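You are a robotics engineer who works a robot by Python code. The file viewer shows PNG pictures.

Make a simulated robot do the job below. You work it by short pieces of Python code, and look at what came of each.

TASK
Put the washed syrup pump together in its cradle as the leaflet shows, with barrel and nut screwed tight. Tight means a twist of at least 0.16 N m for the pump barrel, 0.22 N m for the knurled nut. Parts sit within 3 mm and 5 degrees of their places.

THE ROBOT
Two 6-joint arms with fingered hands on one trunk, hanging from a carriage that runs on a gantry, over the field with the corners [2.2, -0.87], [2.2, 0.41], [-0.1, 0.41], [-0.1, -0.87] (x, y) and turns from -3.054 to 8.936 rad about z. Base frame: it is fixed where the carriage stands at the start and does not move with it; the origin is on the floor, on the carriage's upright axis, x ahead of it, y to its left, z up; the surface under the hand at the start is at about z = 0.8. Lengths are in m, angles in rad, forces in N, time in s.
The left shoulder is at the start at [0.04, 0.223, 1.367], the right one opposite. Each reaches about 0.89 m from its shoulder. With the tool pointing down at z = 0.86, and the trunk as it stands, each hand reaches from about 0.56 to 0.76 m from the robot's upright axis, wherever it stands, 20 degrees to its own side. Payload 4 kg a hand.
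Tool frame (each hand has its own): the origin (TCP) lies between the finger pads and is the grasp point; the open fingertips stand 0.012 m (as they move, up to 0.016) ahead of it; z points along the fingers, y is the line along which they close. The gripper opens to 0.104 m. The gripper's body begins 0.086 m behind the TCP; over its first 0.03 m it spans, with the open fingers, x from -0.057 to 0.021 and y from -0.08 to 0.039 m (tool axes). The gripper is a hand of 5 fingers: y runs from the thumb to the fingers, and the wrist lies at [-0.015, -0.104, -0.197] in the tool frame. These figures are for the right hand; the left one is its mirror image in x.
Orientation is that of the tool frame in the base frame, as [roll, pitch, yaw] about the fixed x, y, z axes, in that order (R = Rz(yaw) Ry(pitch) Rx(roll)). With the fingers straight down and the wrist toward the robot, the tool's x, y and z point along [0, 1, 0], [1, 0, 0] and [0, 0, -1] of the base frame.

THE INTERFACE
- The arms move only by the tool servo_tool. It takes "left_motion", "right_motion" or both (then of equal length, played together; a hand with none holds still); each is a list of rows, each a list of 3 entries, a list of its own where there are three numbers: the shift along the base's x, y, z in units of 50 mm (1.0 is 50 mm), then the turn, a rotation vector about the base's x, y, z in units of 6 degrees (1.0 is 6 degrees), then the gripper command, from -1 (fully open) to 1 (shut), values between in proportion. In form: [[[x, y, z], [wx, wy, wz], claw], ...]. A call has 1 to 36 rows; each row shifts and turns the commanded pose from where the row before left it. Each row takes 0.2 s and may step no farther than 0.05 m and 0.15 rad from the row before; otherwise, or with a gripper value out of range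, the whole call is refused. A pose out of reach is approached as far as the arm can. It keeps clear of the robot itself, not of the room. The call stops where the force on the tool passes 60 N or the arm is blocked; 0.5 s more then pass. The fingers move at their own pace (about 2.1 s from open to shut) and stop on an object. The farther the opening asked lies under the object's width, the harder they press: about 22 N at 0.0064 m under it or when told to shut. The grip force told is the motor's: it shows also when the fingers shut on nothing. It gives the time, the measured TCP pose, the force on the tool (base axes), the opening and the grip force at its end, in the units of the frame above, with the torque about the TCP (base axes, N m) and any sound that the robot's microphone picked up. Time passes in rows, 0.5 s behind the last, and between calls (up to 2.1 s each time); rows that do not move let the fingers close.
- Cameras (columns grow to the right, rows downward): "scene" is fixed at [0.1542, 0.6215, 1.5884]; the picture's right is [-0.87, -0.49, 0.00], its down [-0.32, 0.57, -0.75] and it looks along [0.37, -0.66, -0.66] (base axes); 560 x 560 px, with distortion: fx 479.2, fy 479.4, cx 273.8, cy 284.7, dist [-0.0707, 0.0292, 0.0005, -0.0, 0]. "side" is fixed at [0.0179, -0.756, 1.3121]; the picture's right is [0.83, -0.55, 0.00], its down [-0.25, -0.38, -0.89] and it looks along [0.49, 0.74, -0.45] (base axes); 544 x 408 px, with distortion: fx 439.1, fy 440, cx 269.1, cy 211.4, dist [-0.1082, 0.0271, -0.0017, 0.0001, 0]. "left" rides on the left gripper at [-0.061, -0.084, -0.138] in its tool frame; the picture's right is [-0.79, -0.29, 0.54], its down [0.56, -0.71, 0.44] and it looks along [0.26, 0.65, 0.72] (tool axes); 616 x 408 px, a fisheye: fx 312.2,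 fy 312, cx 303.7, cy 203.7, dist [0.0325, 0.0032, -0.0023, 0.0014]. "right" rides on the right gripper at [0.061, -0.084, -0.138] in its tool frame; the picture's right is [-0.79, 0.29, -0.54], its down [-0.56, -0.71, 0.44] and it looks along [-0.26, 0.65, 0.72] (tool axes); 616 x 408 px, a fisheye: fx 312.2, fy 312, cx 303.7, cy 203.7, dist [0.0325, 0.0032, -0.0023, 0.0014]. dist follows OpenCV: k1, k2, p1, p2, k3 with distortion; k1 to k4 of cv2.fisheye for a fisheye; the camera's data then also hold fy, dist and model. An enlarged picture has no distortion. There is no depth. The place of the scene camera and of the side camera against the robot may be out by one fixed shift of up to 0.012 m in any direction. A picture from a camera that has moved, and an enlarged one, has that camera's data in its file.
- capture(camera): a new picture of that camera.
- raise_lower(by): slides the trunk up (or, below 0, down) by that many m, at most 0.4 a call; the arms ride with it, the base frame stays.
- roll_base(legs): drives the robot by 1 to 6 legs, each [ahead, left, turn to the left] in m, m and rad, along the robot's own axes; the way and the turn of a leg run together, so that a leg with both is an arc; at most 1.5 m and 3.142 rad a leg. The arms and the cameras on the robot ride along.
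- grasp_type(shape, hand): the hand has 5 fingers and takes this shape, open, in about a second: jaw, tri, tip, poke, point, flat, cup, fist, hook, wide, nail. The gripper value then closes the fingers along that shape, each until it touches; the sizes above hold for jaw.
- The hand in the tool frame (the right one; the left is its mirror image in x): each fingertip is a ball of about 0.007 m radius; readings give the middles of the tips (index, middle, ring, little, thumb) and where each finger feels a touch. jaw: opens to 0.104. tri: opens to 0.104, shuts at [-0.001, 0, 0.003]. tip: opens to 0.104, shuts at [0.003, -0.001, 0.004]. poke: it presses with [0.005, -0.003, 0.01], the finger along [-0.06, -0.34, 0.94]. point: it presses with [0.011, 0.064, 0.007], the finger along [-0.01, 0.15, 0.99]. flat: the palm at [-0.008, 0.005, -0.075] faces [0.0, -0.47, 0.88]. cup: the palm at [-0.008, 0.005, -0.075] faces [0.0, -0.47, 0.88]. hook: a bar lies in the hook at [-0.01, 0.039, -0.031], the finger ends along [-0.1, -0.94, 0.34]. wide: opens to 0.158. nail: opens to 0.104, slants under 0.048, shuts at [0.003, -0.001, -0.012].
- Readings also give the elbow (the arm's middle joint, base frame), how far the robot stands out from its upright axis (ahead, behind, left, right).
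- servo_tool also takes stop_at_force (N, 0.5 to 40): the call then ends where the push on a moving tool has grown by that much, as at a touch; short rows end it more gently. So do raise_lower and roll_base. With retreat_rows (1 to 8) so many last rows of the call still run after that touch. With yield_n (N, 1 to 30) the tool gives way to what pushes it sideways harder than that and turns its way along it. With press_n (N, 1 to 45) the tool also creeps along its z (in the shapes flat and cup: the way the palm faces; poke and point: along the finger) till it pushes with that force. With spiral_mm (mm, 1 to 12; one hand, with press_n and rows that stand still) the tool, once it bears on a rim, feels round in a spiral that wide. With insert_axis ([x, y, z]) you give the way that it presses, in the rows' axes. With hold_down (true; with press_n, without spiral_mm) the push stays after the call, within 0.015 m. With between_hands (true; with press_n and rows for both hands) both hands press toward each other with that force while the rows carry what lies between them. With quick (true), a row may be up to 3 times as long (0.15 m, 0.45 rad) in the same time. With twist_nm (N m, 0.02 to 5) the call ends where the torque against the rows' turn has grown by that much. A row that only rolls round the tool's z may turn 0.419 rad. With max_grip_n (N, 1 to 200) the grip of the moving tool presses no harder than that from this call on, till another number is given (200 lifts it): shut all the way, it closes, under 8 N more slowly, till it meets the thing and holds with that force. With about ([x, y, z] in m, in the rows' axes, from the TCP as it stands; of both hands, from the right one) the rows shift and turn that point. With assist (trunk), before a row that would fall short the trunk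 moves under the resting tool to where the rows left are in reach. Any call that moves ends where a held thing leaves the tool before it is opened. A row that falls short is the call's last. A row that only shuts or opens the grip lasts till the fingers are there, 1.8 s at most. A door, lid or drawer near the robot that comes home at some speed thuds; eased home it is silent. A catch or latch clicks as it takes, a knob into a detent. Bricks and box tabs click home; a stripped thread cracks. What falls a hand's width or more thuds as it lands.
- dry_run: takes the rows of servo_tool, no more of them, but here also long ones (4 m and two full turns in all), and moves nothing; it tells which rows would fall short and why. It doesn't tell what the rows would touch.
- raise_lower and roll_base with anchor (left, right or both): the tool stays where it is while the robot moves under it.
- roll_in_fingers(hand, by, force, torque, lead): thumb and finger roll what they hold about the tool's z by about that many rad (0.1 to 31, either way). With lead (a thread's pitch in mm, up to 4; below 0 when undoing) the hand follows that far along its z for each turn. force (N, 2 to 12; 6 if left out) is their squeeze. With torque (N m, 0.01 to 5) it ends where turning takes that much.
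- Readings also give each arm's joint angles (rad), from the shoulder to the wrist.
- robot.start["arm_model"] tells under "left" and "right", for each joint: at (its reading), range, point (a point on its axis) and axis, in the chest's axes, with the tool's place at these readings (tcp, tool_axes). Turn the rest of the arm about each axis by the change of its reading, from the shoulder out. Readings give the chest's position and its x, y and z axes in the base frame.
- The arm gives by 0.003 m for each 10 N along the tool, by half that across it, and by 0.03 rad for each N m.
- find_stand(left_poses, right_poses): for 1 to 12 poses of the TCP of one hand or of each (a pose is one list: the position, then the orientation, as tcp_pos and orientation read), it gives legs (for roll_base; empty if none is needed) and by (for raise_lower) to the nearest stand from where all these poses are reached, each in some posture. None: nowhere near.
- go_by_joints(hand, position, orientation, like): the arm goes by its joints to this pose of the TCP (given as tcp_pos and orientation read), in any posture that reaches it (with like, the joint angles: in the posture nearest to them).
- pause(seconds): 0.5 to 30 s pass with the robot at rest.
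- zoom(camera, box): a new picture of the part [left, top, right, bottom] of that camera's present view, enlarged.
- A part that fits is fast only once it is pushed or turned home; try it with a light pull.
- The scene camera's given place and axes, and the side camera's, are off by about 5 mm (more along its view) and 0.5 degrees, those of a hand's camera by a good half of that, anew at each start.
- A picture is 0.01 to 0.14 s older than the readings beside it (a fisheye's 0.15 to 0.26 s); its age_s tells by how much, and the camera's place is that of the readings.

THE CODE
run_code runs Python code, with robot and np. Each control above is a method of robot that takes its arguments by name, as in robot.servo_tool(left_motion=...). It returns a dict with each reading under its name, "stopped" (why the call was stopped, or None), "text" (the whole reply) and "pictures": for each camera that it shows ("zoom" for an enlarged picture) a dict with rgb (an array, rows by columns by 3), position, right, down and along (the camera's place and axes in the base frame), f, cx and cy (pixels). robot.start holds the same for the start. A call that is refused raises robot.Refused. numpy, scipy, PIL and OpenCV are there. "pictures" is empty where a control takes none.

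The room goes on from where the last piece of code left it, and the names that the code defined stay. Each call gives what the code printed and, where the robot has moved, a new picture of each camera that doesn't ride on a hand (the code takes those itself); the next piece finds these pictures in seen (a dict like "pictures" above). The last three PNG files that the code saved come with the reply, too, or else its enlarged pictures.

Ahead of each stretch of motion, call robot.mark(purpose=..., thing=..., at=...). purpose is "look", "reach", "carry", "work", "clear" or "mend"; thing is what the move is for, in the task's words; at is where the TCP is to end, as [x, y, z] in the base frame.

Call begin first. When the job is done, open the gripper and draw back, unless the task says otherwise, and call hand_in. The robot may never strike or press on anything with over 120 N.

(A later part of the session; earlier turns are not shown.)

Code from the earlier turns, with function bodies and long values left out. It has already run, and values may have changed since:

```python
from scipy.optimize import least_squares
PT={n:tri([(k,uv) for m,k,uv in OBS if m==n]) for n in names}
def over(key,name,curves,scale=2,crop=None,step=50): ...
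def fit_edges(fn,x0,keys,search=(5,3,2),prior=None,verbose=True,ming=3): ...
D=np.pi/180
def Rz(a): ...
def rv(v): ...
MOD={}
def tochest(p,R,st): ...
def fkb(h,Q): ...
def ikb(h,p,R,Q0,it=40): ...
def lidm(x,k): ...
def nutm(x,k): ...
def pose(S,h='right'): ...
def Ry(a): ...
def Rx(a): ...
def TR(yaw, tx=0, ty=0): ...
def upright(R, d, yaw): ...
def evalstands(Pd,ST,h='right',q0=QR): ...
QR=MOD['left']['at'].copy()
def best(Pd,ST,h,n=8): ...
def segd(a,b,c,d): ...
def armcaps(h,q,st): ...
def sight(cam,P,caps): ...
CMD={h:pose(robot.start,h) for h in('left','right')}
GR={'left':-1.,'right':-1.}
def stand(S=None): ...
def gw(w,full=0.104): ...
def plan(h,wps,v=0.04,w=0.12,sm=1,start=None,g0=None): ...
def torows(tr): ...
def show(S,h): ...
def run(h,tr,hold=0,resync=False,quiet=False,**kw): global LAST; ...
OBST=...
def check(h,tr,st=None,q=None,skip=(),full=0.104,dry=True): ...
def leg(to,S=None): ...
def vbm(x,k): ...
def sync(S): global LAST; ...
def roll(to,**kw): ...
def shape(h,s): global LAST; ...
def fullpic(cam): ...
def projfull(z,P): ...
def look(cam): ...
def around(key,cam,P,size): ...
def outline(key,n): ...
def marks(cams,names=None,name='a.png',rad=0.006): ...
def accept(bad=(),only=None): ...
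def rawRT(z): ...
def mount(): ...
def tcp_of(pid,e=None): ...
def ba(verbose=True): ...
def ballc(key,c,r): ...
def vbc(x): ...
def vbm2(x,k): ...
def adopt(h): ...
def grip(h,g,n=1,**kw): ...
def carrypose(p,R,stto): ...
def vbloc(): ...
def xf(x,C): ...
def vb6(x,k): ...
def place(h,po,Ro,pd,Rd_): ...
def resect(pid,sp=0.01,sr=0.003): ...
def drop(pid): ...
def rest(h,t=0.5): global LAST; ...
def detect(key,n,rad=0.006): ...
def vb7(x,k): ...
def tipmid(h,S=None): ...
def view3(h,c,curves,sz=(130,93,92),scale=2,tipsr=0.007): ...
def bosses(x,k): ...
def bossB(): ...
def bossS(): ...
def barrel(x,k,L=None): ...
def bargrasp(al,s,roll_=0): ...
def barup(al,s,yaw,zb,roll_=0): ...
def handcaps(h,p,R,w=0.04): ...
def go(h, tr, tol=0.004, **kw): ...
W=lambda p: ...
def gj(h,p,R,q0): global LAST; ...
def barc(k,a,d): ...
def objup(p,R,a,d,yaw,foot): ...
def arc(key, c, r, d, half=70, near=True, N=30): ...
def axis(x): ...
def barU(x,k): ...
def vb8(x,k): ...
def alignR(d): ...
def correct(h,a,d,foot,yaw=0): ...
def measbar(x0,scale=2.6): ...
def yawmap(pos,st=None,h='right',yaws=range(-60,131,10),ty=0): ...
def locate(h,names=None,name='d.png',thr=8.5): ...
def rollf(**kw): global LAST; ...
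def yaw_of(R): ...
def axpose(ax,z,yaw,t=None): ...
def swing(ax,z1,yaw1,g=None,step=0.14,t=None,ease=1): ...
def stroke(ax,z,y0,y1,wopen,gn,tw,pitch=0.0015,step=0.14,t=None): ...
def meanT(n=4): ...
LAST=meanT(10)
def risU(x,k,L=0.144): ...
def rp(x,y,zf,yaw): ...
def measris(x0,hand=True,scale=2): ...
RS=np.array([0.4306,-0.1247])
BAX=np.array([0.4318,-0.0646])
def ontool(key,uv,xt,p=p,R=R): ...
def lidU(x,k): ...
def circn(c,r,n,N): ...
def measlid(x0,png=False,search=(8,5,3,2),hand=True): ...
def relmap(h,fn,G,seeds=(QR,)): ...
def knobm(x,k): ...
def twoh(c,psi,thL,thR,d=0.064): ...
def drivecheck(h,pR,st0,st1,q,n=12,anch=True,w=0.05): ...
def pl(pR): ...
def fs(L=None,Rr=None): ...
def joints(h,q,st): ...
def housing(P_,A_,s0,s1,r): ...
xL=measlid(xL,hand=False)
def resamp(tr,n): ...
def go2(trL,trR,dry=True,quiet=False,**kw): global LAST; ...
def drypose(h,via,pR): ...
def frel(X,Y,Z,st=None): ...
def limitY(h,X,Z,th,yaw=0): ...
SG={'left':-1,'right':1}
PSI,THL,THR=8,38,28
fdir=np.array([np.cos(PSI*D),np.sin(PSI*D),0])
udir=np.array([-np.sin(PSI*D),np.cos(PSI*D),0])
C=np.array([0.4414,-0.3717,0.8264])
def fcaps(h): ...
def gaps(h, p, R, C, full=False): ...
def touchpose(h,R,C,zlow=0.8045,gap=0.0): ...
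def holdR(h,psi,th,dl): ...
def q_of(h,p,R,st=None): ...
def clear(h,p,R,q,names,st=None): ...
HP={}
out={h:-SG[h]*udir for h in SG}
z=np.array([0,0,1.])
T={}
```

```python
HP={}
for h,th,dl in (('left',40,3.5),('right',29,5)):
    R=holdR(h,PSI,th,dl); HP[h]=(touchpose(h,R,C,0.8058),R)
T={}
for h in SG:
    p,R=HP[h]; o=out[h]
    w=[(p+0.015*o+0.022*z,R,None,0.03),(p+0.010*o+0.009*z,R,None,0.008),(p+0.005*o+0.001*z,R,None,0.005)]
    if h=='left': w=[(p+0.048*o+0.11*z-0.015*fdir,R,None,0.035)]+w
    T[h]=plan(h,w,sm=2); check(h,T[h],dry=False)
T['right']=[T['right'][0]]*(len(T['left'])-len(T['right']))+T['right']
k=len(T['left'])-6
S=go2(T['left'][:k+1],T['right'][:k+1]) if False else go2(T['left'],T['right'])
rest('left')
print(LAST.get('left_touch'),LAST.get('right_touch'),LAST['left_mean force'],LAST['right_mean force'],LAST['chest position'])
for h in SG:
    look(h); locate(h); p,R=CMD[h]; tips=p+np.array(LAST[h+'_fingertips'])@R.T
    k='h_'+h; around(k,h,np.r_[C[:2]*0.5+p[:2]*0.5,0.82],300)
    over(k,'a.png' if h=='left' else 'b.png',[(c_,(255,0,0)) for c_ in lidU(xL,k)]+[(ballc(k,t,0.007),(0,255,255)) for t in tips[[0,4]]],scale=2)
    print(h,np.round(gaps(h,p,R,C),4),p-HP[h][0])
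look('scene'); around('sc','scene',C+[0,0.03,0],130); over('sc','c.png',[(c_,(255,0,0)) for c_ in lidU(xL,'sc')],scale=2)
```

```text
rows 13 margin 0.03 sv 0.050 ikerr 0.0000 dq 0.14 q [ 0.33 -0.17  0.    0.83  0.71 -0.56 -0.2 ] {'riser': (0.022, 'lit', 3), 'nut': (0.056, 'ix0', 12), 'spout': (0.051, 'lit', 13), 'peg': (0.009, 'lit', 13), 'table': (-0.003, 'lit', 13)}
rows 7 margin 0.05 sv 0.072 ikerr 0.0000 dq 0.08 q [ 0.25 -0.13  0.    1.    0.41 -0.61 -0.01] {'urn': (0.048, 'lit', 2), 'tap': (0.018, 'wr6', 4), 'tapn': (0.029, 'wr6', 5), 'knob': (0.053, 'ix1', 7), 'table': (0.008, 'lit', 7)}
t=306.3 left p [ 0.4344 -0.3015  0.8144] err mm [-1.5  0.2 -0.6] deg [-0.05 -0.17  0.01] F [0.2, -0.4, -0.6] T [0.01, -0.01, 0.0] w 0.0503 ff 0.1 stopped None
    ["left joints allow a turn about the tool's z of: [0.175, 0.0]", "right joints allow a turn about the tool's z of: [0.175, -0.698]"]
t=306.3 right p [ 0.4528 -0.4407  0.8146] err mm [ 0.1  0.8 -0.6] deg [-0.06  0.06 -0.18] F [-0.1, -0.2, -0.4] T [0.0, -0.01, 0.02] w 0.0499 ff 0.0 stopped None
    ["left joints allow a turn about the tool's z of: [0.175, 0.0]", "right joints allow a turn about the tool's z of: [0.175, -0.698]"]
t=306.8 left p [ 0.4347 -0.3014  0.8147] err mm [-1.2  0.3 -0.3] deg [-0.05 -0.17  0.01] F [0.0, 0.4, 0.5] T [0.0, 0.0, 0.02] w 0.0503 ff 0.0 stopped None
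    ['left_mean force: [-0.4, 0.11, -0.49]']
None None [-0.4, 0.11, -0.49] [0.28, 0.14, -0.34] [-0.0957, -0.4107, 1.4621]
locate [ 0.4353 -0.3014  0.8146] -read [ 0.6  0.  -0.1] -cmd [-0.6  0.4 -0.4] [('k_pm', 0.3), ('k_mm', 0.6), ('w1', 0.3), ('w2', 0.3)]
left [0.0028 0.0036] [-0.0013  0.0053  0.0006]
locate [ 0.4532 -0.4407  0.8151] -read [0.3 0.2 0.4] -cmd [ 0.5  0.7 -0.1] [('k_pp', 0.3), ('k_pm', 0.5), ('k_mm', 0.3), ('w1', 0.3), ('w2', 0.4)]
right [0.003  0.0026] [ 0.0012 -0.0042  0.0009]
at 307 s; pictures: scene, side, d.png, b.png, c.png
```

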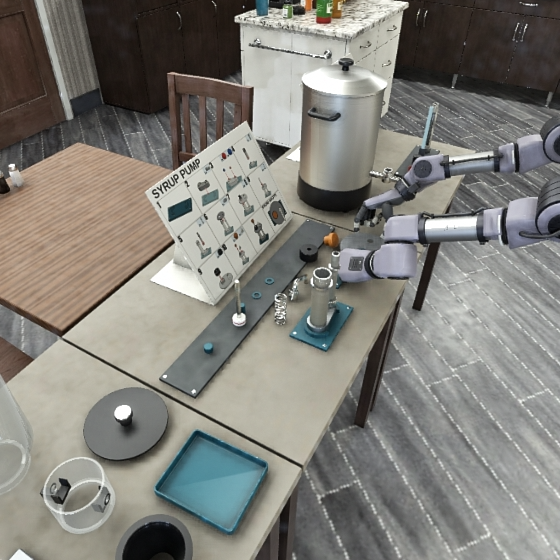

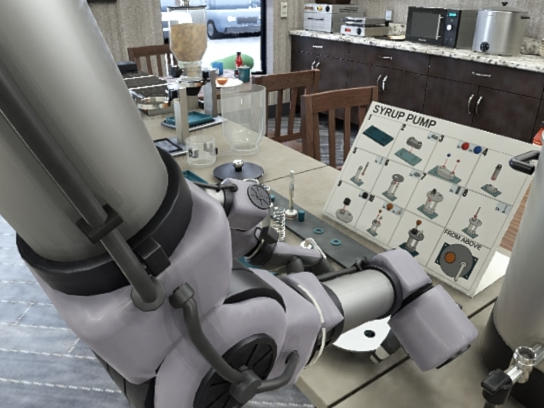

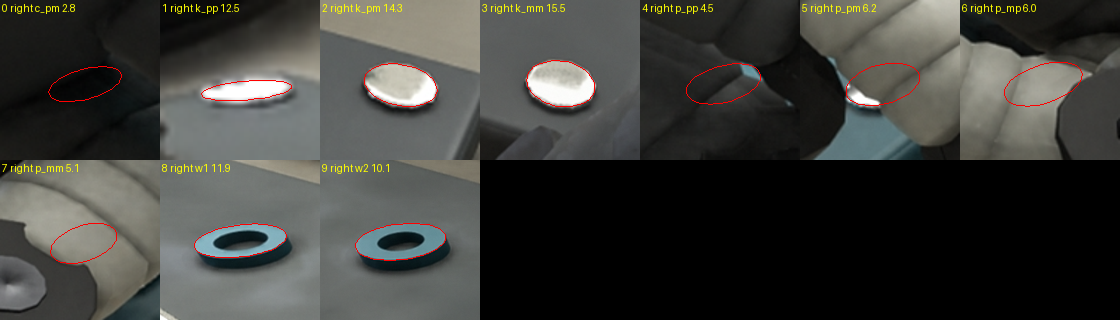

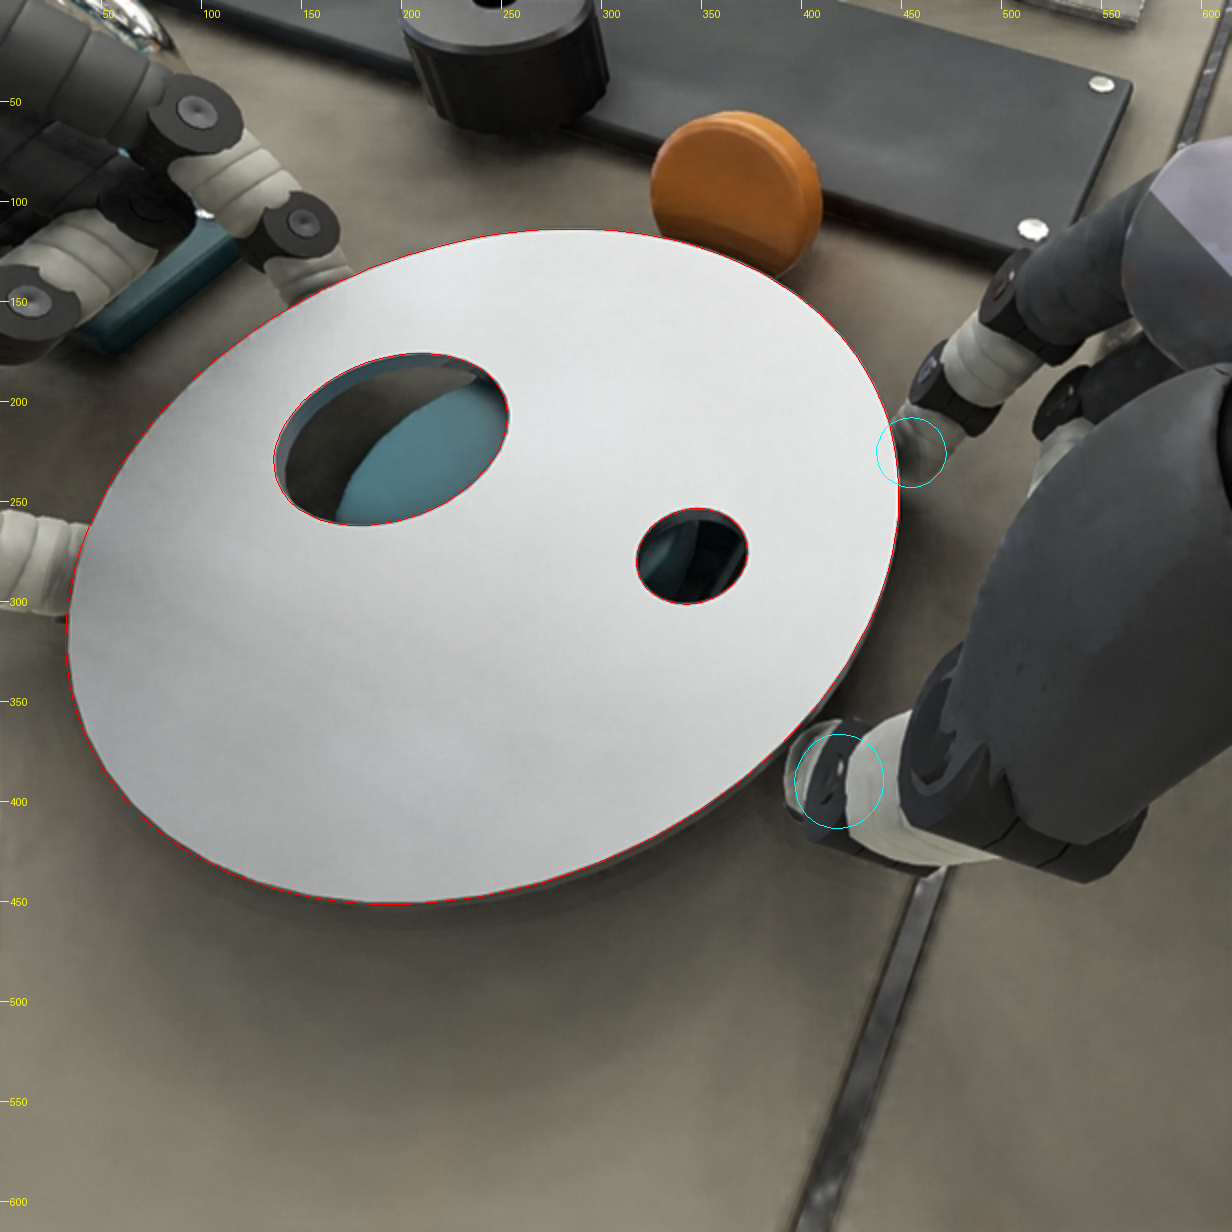

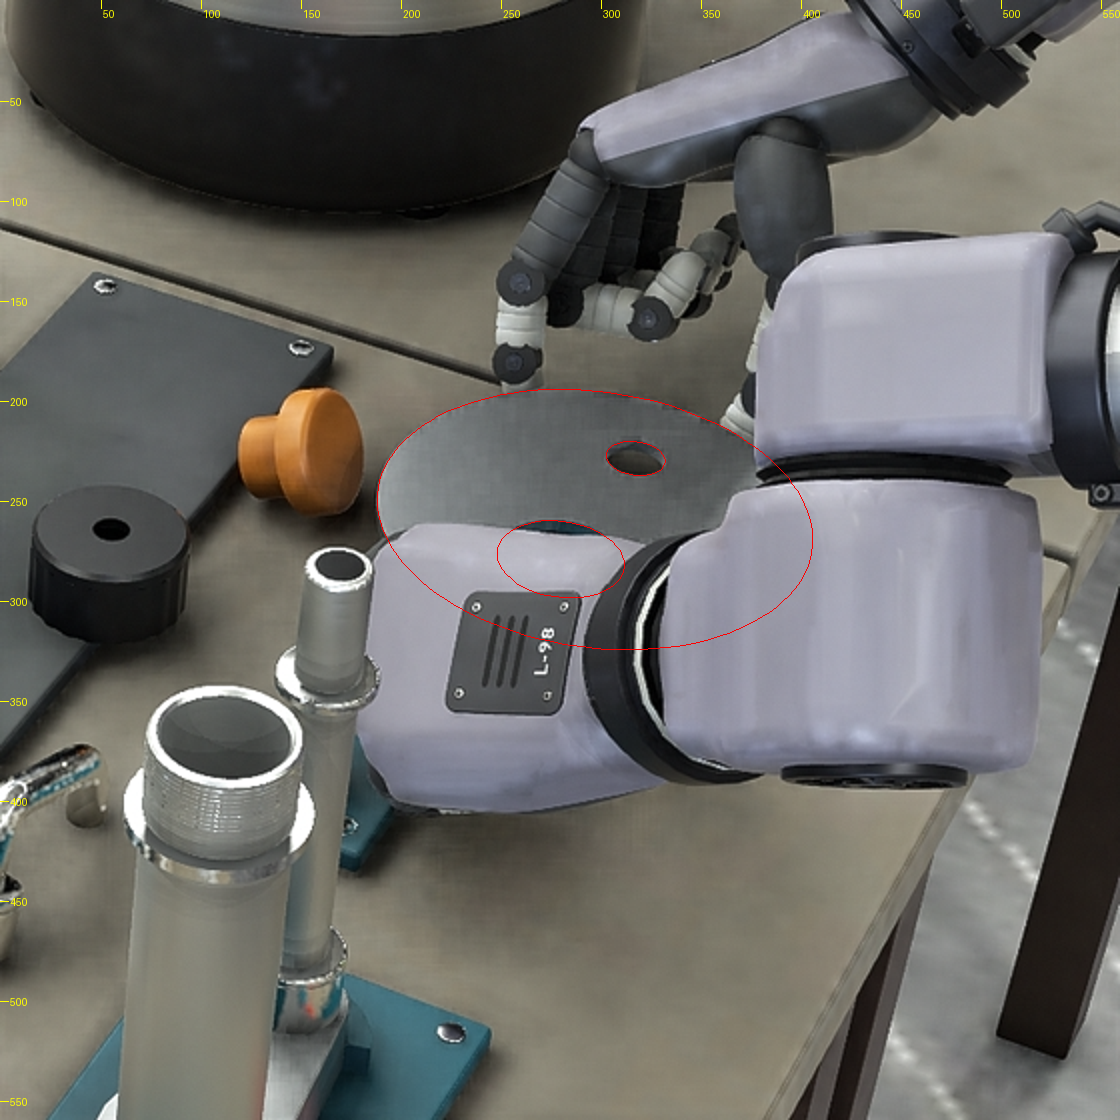

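```python
T={}
for h in SG:
    p,R=HP[h]; o=out[h]; q=p-0.002*o
    T[h]=[(CMD[h][0],CMD[h][1],GR[h]),(p+0.0035*o,R,GR[h]),(p+0.001*o,R,GR[h]),(p-0.001*o,R,GR[h]),(q,R,GR[h]),(q+0.001*z,R,GR[h]),(q+0.004*z+0.001*udir,R,GR[h]),(q+0.008*z+0.003*udir,R,GR[h])]
robot.mark(purpose='carry',thing='lid',at=[0.43,-0.03,0.935])
S=go2(T['left'],T['right'])
rest('left')
print(LAST.get('left_touch'),LAST.get('right_touch'),LAST['left_mean force'],LAST['right_mean force'],LAST['left_fingertips'],LAST['right_fingertips'])
def meas2(x0,png=True,search=(8,5,3,2),loc=True,extra=(),sz=300):
    ks=[]
    for h in SG:
        look(h)
        if loc: locate(h)
        k='h_'+h; around(k,h,x0[:3],sz); ks.append(k)
    x=fit_edges(lidU,x0,ks+list(extra),search=search)
    if png:
        for h,n in zip(SG,'ab'):
            p,R=CMD[h]; tips=p+np.array(LAST[h+'_fingertips'])@R.T; k='h_'+h
            over(k,n+'.png',[(c_,(255,0,0)) for c_ in lidU(x,k)]+[(ballc(k,t,0.007),(0,255,255)) for t in tips[[0,4]]],scale=2)
    return x
xL2=meas2(xL+np.r_[0.003*udir+0.008*z,0,0,0])
for h in SG: print(h,[np.round(g[:4],4).tolist() for g in gaps(h,*CMD[h],xL2[:3],True)])
```

```text
t=308.6 left p [ 0.4358 -0.3052  0.8215] err mm [-0.7  0.5 -0.5] deg [ 0.33  0.23 -0.02] F [-0.6, 1.5, -0.6] T [-0.03, 0.01, 0.0] w 0.0496 ff 0.0 stopped None
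    ["left joints allow a turn about the tool's z of: [0.349, 0.0]", "right joints allow a turn about the tool's z of: [0.175, -0.698]", 'left_touch: [[-0.0137, 0.031, 0.0], -, -, -, [-0.0058, -0.0326, -0.0031]]']
t=308.6 right p [ 0.4513 -0.431   0.8223] err mm [-0.   0.6  0.1] deg [-0.12  0.01 -0.2 ] F [0.1, -0.5, -1.3] T [-0.01, 0.02, 0.0] w 0.0499 ff 0.2 stopped None
    ["left joints allow a turn about the tool's z of: [0.349, 0.0]", "right joints allow a turn about the tool's z of: [0.175, -0.698]", 'right_touch: [[0.014, 0.0321, -0.0029], -, -, -, [0.0052, -0.0327, -0.0049]]']
t=309.1 left p [ 0.4359 -0.3049  0.8215] err mm [-0.6  0.8 -0.5] deg [ 0.36  0.1  -0.02] F [0.1, 0.4, -1.3] T [-0.03, -0.02, -0.02] w 0.0502 ff 0.0 stopped None
    ['left_mean force: [-0.04, 1.43, -0.8]', 'left_touch: [[-0.014, 0.0302, -0.0017], -, -, -, [-0.0065, -0.0335, -0.0036]]']
[[-0.014, 0.0302, -0.0017], None, None, None, [-0.0065, -0.0335, -0.0036]] [[0.0136, 0.0308, -0.0027], None, None, None, [0.0063, -0.0333, -0.0044]] [-0.04, 1.43, -0.8] [0.74, -1.41, -0.73] [[-0.008, 0.0306, 0.0042], [0.0094, -0.0037, -0.0472], [0.0261, -0.0066, -0.0554], [0.0419, -0.0108, -0.0622], [0.0002, -0.0326, 0.0041]] [[0.0084, 0.0316, 0.0047], [-0.0101, -0.0046, -0.0476], [-0.0258, -0.007, -0.055], [-0.0418, -0.0098, -0.0619], [-0.0007, -0.0333, 0.0028]]
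locate [ 0.4369 -0.3053  0.8217] -read [ 1.  -0.4  0.2] -cmd [ 0.4  0.4 -0.2] [('k_pm', 0.1), ('k_mm', 0.6), ('w1', 0.4), ('w2', 0.1)]
locate [ 0.4511 -0.4316  0.8219] -read [-0.3 -0.8 -0.4] -cmd [-0.2 -0.1 -0.3] [('k_pp', 0.5), ('k_pm', 0.7), ('p_pm', 0.8), ('w1', 0.4), ('w2', 0.2)]
fit [ 0.4411 -0.3684  0.8341 -0.0025  0.     -0.0166] med res 0.24 382
left [[-0.0012, 0.0054, 40.7976, 0.0061], [-0.0016, 0.0069, 39.2949, 0.0074]]
right [[-0.0013, 0.0076, 33.5551, 0.0063], [-0.0012, 0.0069, 29.6325, 0.0055]]
at 309 s; pictures: scene, side, d.png, a.png, b.png
```

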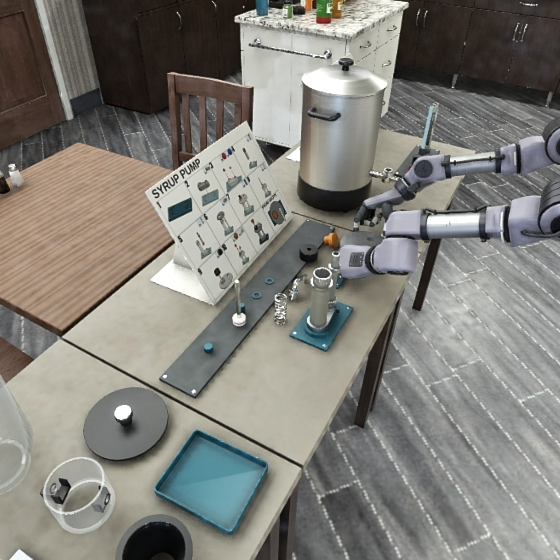

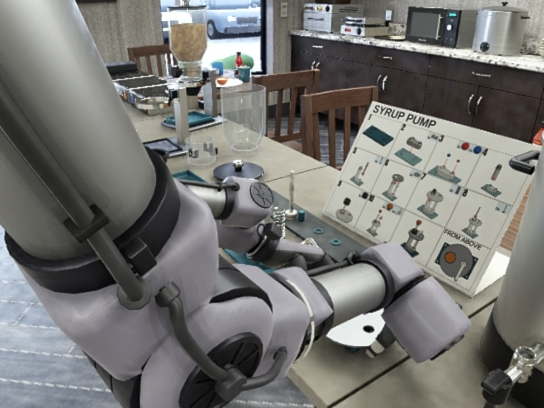

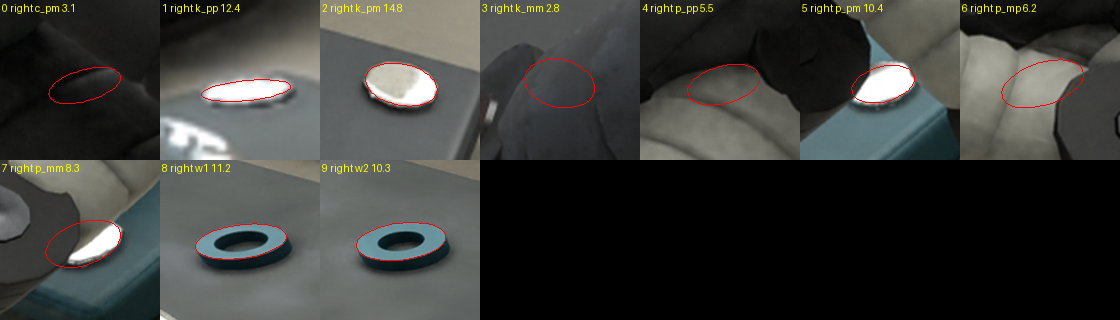

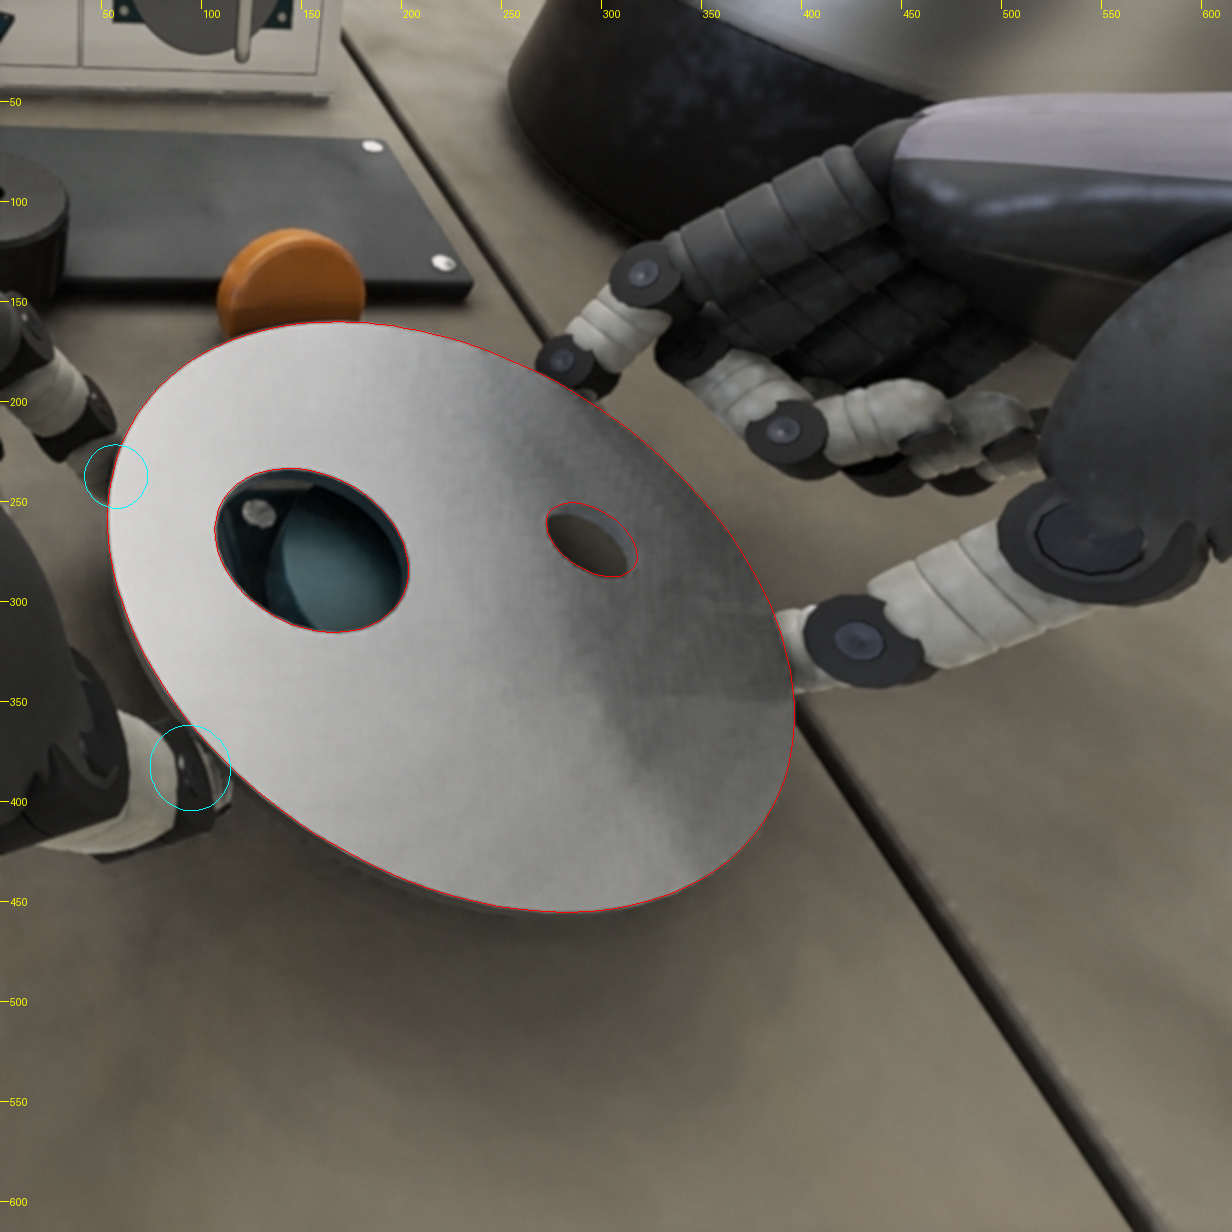

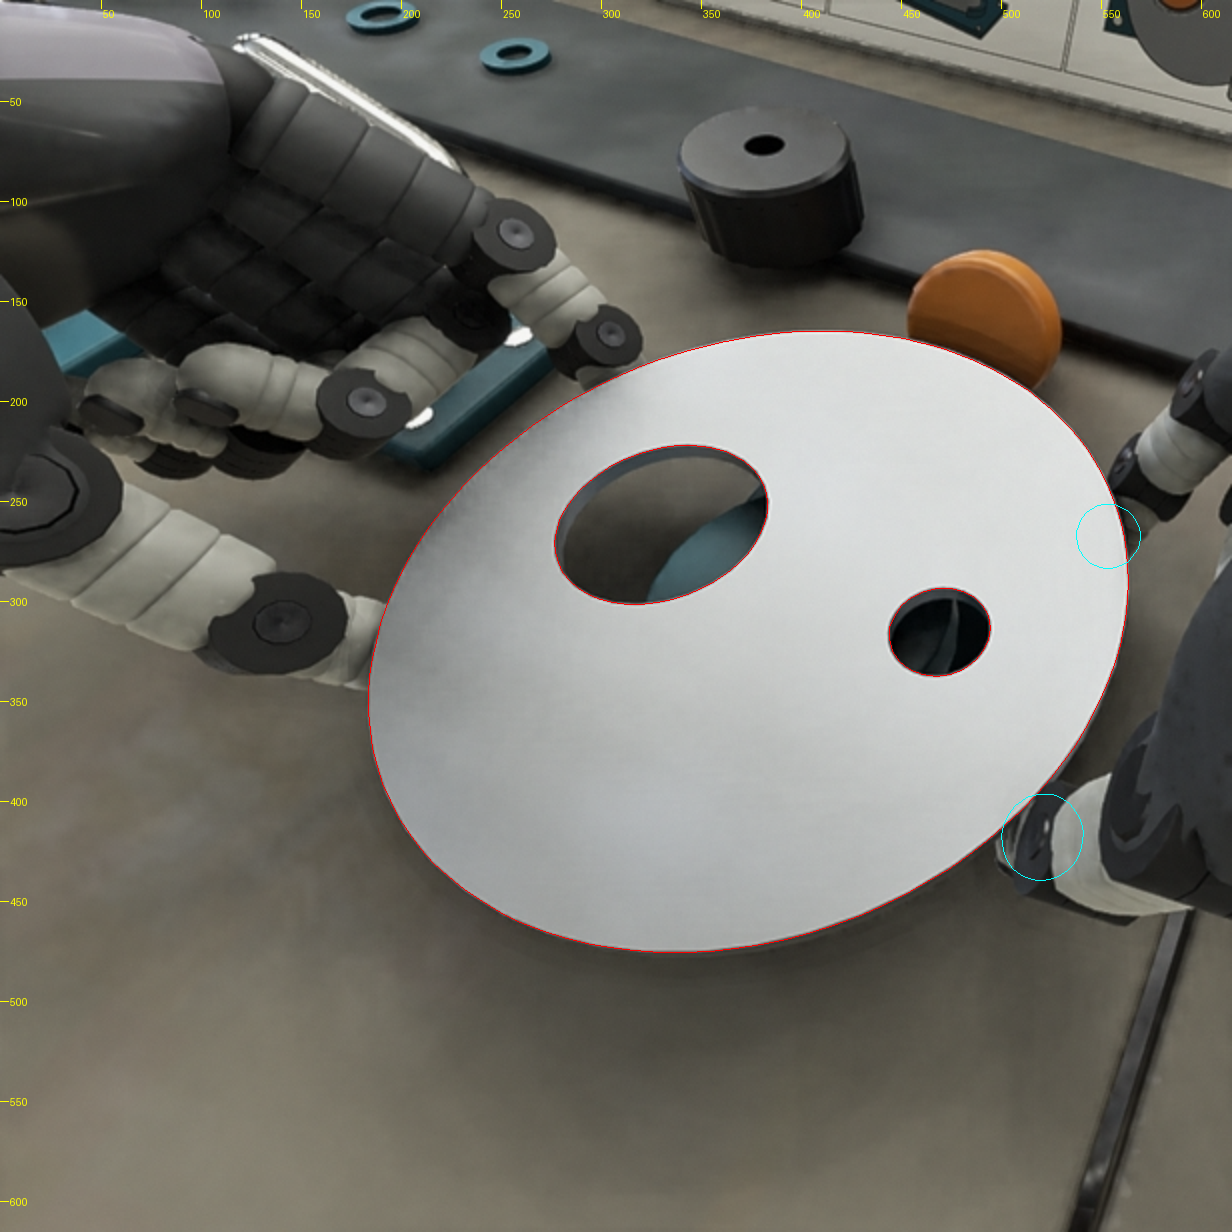

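```python
C0=xL2[:3].copy(); H0={}
for h in SG:
    p,R=CMD[h]; G=gaps(h,p,R,C0,True); E=[]
    for g in G:
        d=g[5][:2]-C0[:2]; E.append(np.r_[C0[:2]+0.0661*d/np.linalg.norm(d),C0[2]-0.004])
    ax=E[0]-E[1]; ax/=np.linalg.norm(ax); H0[h]=(p-C0,R,(E[0]+E[1])/2-C0,ax)
TH0={'left':40,'right':29}
def carry(h,Cn,th,inw=0.0,yaw=0.0):
    dp,R,m,ax=H0[h]; Q=rv(ax*SG[h]*(th-TH0[h])*D); Y=Rz(yaw)
    return Cn+Y@(m+Q@(dp-m)-inw*out[h]),Y@Q@R
for h in SG:
    p,R=carry(h,C0,53); print(h,np.degrees(np.arccos(-R[2,2])),[np.round(g[:4],4).tolist() for g in gaps(h,p,R,C0,True)],p-C0)
def ev(Cn,thL,thR,st=None):
    o=[]
    for h,th in (('left',thL),('right',thR)):
        p,R=carry(h,Cn,th); q,e=q_of(h,p,R,st); o.append((round(float(q[1]),3),clear(h,p,R,q,['riser','barrel'] if h=='left' else ['tap','urn'],st)))
    return o
for Cn,a,b in (((0.441,-0.362,0.86),44,31),((0.441,-0.358,0.90),48,36),((0.441,-0.356,0.94),53,42),((0.441,-0.354,0.98),56,46),((0.441,-0.35,1.01),56,49),((0.436,-0.342,1.03),55,52)):
    print(Cn,a,b,ev(np.array(Cn),a,b))
```

```text
left 52.64044020511668 [[-0.0012, 0.0054, 51.884, 0.0076], [-0.0016, 0.0069, 50.3815, 0.0091]] [-0.004   0.061  -0.0134]
right 52.87032883628818 [[-0.0013, 0.0076, 53.7457, 0.0097], [-0.0013, 0.0069, 49.8362, 0.0088]] [ 0.0094 -0.0594 -0.0142]
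(0.441, -0.362, 0.86) 44 31 [(-0.166, {'riser': 0.051, 'barrel': 0.086}), (-0.161, {'tap': 0.043, 'urn': 0.065})]
(0.441, -0.358, 0.9) 48 36 [(-0.155, {'riser': 0.046, 'barrel': 0.082}), (-0.152, {'tap': 0.058, 'urn': 0.066})]
(0.441, -0.356, 0.94) 53 42 [(-0.138, {'riser': 0.047, 'barrel': 0.084}), (-0.128, {'tap': 0.074, 'urn': 0.065})]
(0.441, -0.354, 0.98) 56 46 [(-0.134, {'riser': 0.049, 'barrel': 0.097}), (-0.119, {'tap': 0.096, 'urn': 0.066})]
(0.441, -0.35, 1.01) 56 49 [(-0.139, {'riser': 0.057, 'barrel': 0.106}), (-0.117, {'tap': 0.115, 'urn': 0.068})]
(0.436, -0.342, 1.03) 55 52 [(-0.135, {'riser': 0.063, 'barrel': 0.111}), (-0.127, {'tap': 0.131, 'urn': 0.077})]
at 309 s; pictures: none, as the robot has not moved
```

```python
K=np.array([[*C0,40,29,0],[0.441,-0.362,0.86,44.5,32,0.0005],[0.441,-0.358,0.90,48.5,36.5,0.0007],[0.441,-0.356,0.94,52,42,0.0007],[0.440,-0.353,0.98,54.5,46.5,0.0007],[0.436,-0.342,1.03,54.5,52,0.0007]])
def lidpath(K,step,sm=2,yaw=None):
    d=np.r_[0,np.cumsum(np.linalg.norm(np.diff(K[:,:3],axis=0),axis=1))]; n=max(1,int(np.ceil(d[-1]/step)))
    X=np.array([[np.interp(s,d,K[:,j]) for j in range(K.shape[1])] for s in np.linspace(0,d[-1],n+1)])
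    for k in range(sm): X=np.vstack([X[:1],X,X[-1:]]); X=(X[1:]+X[:-1])/2
    return {h:[carry(h,x[:3],x[3] if h=='left' else x[4],x[5],x[6] if len(x)>6 else 0)+(GR[h],) for x in X] for h in SG}
T=lidpath(K,0.014)
for h in SG: check(h,T[h],dry=False)
S=go2(T['left'],T['right'])
if S is not None:
    rest('left')
    print(LAST.get('left_touch'),LAST.get('right_touch'),LAST['left_mean force'],LAST['right_mean force'],LAST['chest position'])
    xL3=meas2(np.r_[K[-1,:3],0,0,-0.017])
    for h in SG: print(h,[np.round(g[:4],4).tolist() for g in gaps(h,*CMD[h],xL3[:3],True)])
```

```text
rows 17 margin 0.01 sv 0.055 ikerr 0.0000 dq 0.06 q [ 0.15 -0.14  0.    1.65  0.65 -1.1   0.28] {'riser': (0.046, 'wr6', 6), 'nut': (0.057, 'ix0', 0), 'spout': (0.052, 'lit', 0), 'knob': (0.058, 'ix1', 0), 'peg': (0.011, 'lit', 0), 'table': (0.004, 'lit', 0)}
rows 17 margin 0.05 sv 0.075 ikerr 0.0000 dq 0.06 q [ 0.14 -0.13  0.    1.68  0.6  -1.12  0.31] {'tap': (0.032, 'wr6', 0), 'tapn': (0.042, 'wr6', 0), 'knob': (0.045, 'ix1', 2), 'table': (0.015, 'lit', 0)}
t=312.9 left p [ 0.4304 -0.2822  1.0163] err mm [-1.7 -0.3 -0.2] deg [-0.02  0.3   0.03] F [-0.1, 0.0, 0.2] T [0.03, 0.0, 0.01] w 0.0506 ff 0.0 stopped None
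    ["left joints allow a turn about the tool's z of: [1.571, -0.175]", "right joints allow a turn about the tool's z of: [0.175, -1.745]", 'left_touch: [[-0.015, 0.0335, -0.0048], -, -, -, [-0.0073, -0.0344, -0.0066]]']
t=312.9 right p [ 0.445  -0.3997  1.0143] err mm [-0.4  1.2 -1.5] deg [0.18 0.03 0.19] F [-0.6, -0.4, -0.6] T [-0.03, -0.01, -0.03] w 0.0502 ff 0.0 stopped None
    ["left joints allow a turn about the tool's z of: [1.571, -0.175]", "right joints allow a turn about the tool's z of: [0.175, -1.745]", 'right_touch: [[0.0147, 0.0316, -0.0022], -, -, -, [0.0071, -0.0351, -0.003]]']
t=313.4 left p [ 0.4305 -0.2822  1.016 ] err mm [-1.6 -0.3 -0.5] deg [-0.02  0.3   0.03] F [-0.2, 1.3, -0.7] T [0.01, 0.05, 0.01] w 0.0506 ff 0.1 stopped None
    ['left_mean force: [-0.12, 0.06, -0.62]', 'left_touch: [[-0.015, 0.0332, -0.0036], -, -, -, [-0.0064, -0.035, -0.0063]]']
[[-0.015, 0.0332, -0.0036], None, None, None, [-0.0064, -0.035, -0.0063]] [[0.0146, 0.0316, -0.0022], None, None, None, [0.0071, -0.033, -0.0037]] [-0.12, 0.06, -0.62] [-0.26, -0.19, -0.74] [-0.0958, -0.4107, 1.4621]
locate [ 0.4308 -0.2828  1.0167] -read [ 0.3 -0.6  0.7] -cmd [-1.3 -0.9  0.3] [('c_mm', 0.7), ('p_pp', 0.5), ('p_mp', 0.1), ('p_mm', 0.4)]
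locate [ 0.4457 -0.3998  1.0146] -read [0.6 0.2 0.4] -cmd [ 0.3  1.1 -1.2] []
fit [ 0.4358 -0.3399  1.0312  0.004  -0.0302 -0.0112] med res 0.25 384
left [[-0.0025, 0.009, 53.7462, 0.0116], [-0.0024, 0.0093, 51.8236, 0.0117]]
right [[0.0009, 0.0088, 52.968, 0.0092], [0.0007, 0.0082, 49.7411, 0.0085]]
at 313 s; pictures: scene, side, d.png, a.png, b.png
```

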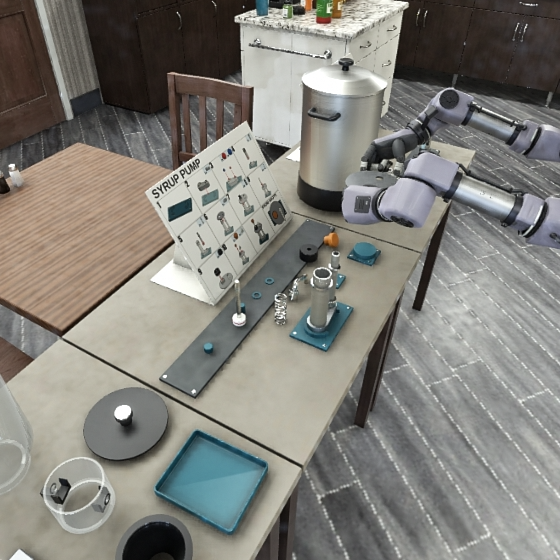

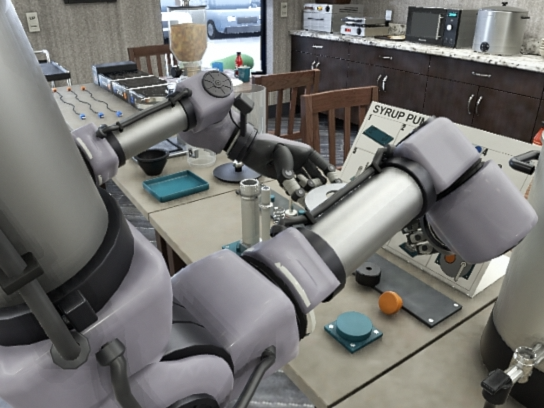

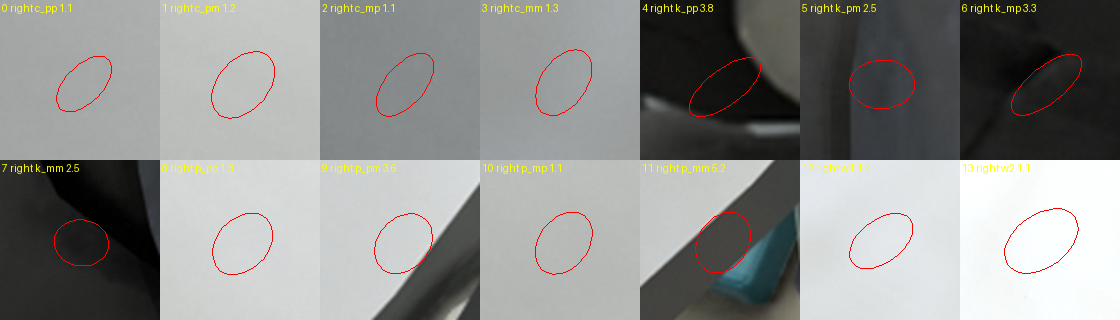

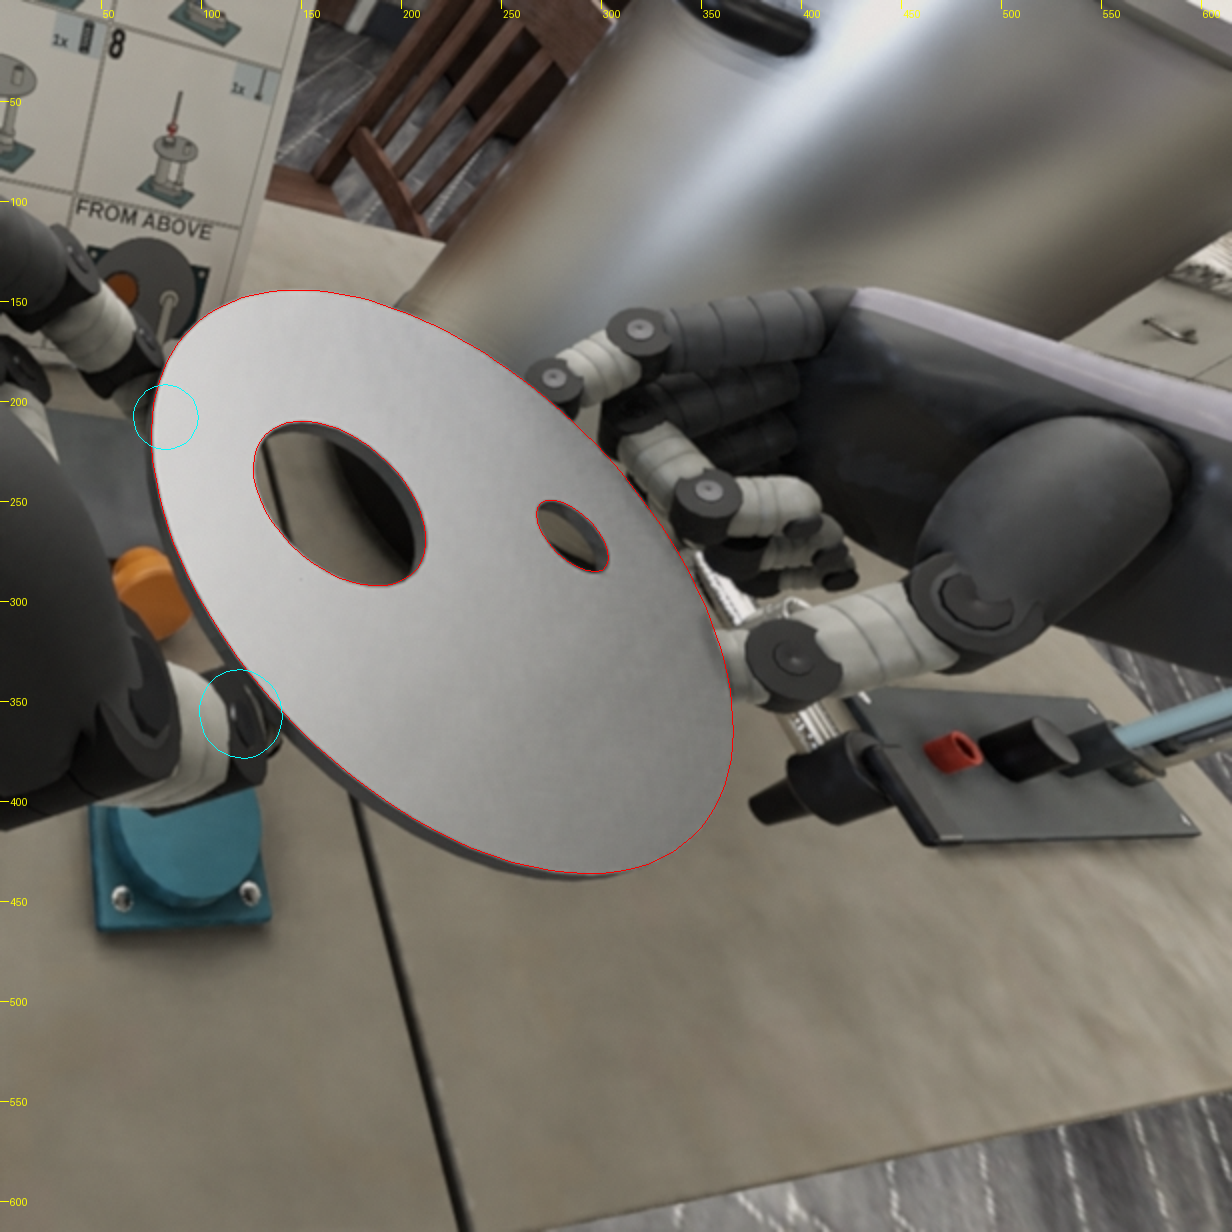

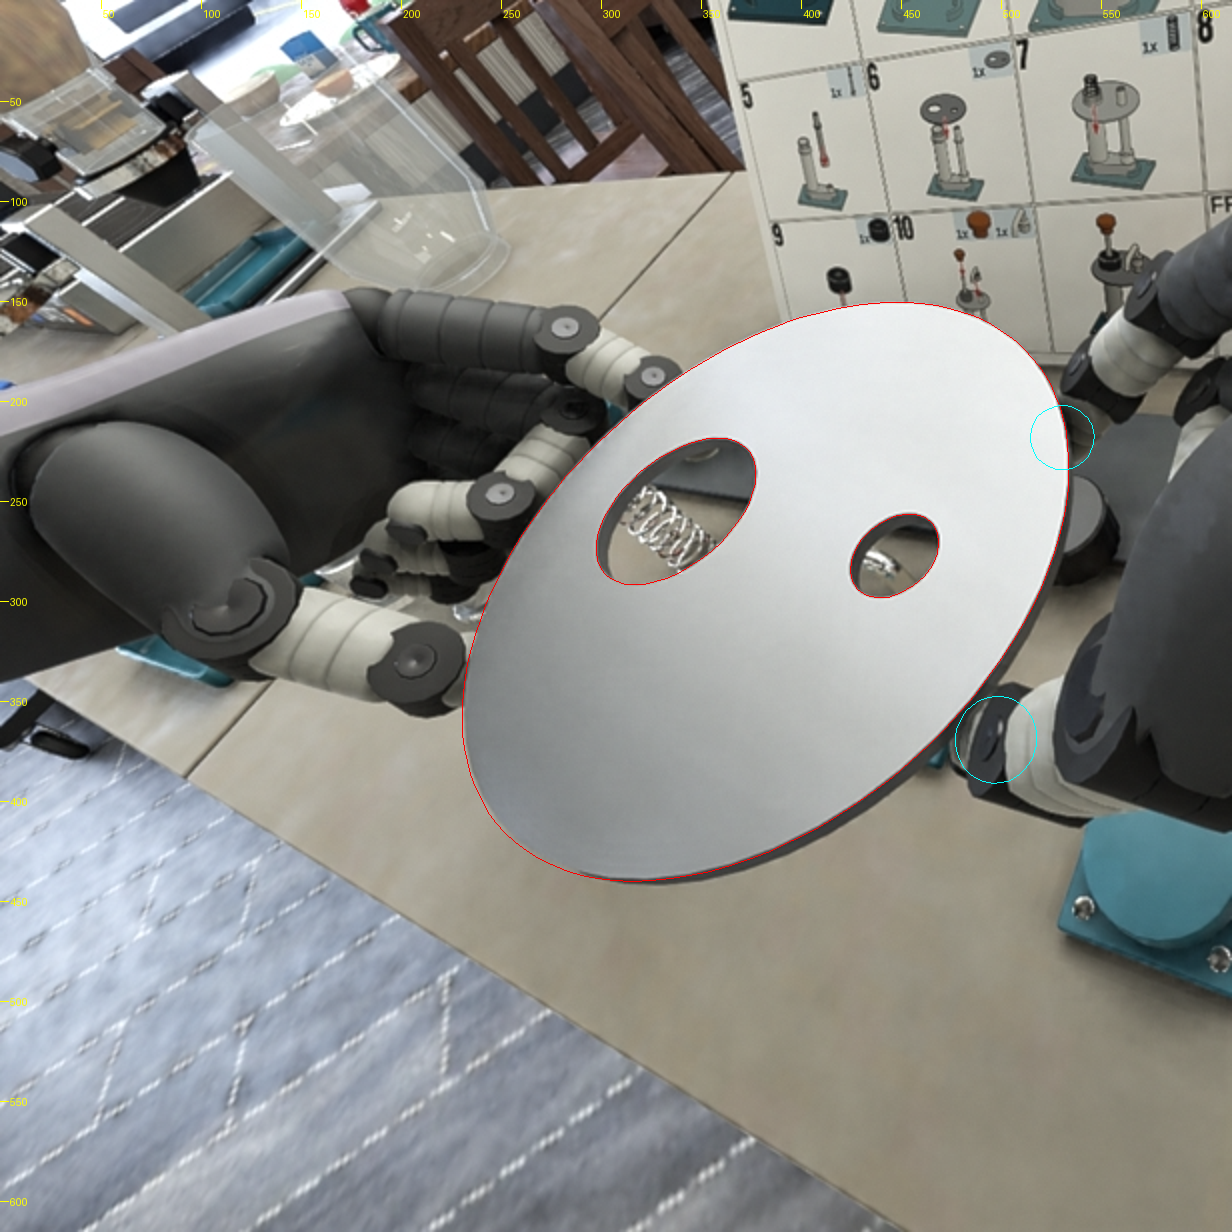

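```python
st=stand(); print(st)
tgt=np.r_[BAX+(RS-BAX)/np.linalg.norm(RS-BAX)*0.0261]; yawT=np.arctan2(-(BAX-RS)[0],(BAX-RS)[1]); print(tgt,yawT,np.linalg.norm(RS-BAX))
pl0={h:CMD[h] for h in SG}
S=roll((-0.098,st[1]+tgt[1]-xL3[1],st[2]))
rest('left'); print(LAST.get('left_touch'),LAST.get('right_touch'),LAST['left_mean force'],LAST['right_mean force'])
dlt=np.mean([CMD[h][0]-pl0[h][0] for h in SG],0)
xL4=meas2(xL3+np.r_[dlt,0,0,0])
```

```text
(-0.0958, -0.4107, 0.143, 1.4621)
[ 0.4313 -0.0907] -0.019964069386642185 0.06011197883949588
base [-0.1006, -0.1593, 0.142] [-0.0973, -0.159, 1.4627] [[0.99, 0.1412, -0.0002], [-0.1412, 0.99, -0.0001], [0.0001, 0.0001, 1.0]] None [ 0.4279 -0.0314  1.0164] [ 0.4445 -0.1493  1.0141]
t=323.3 left p [ 0.428  -0.0313  1.0165] err mm [0.1 0.1 0.1] deg [0. 0. 0.] F [-0.6, 1.5, 0.0] T [-0.05, -0.02, 0.0] w 0.0479 ff 0.2 stopped None
    ['left_mean force: [-0.24, 0.52, -0.8]', 'left_touch: [[-0.0152, 0.0334, -0.0037], -, -, -, [-0.0064, -0.0345, -0.0072]]']
[[-0.0152, 0.0334, -0.0037], None, None, None, [-0.0064, -0.0345, -0.0072]] [[0.0154, 0.0323, -0.0025], None, None, None, [0.0063, -0.033, -0.0032]] [-0.24, 0.52, -0.8] [-0.03, -0.47, -0.6]
locate [ 0.4294 -0.031   1.017 ] -read [1.4 0.3 0.5] -cmd [1.5 0.4 0.6] [('c_mp', 0.3), ('c_mm', 0.4)]
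locate [ 0.4434 -0.1484  1.0153] -read [-1.2  0.8  1.1] -cmd [-1.1  0.9  1.2] [('c_pm', 0.4), ('c_mp', 0.2), ('c_mm', 0.1), ('k_mp', 0.8), ('p_pp', 0.3), ('p_mp', 0.8), ('p_mm', 0.2)]
fit [ 0.4342 -0.088   1.0316  0.001  -0.0337 -0.0134] med res 0.24 383
at 323 s; pictures: scene, side, d.png, a.png, b.png
```

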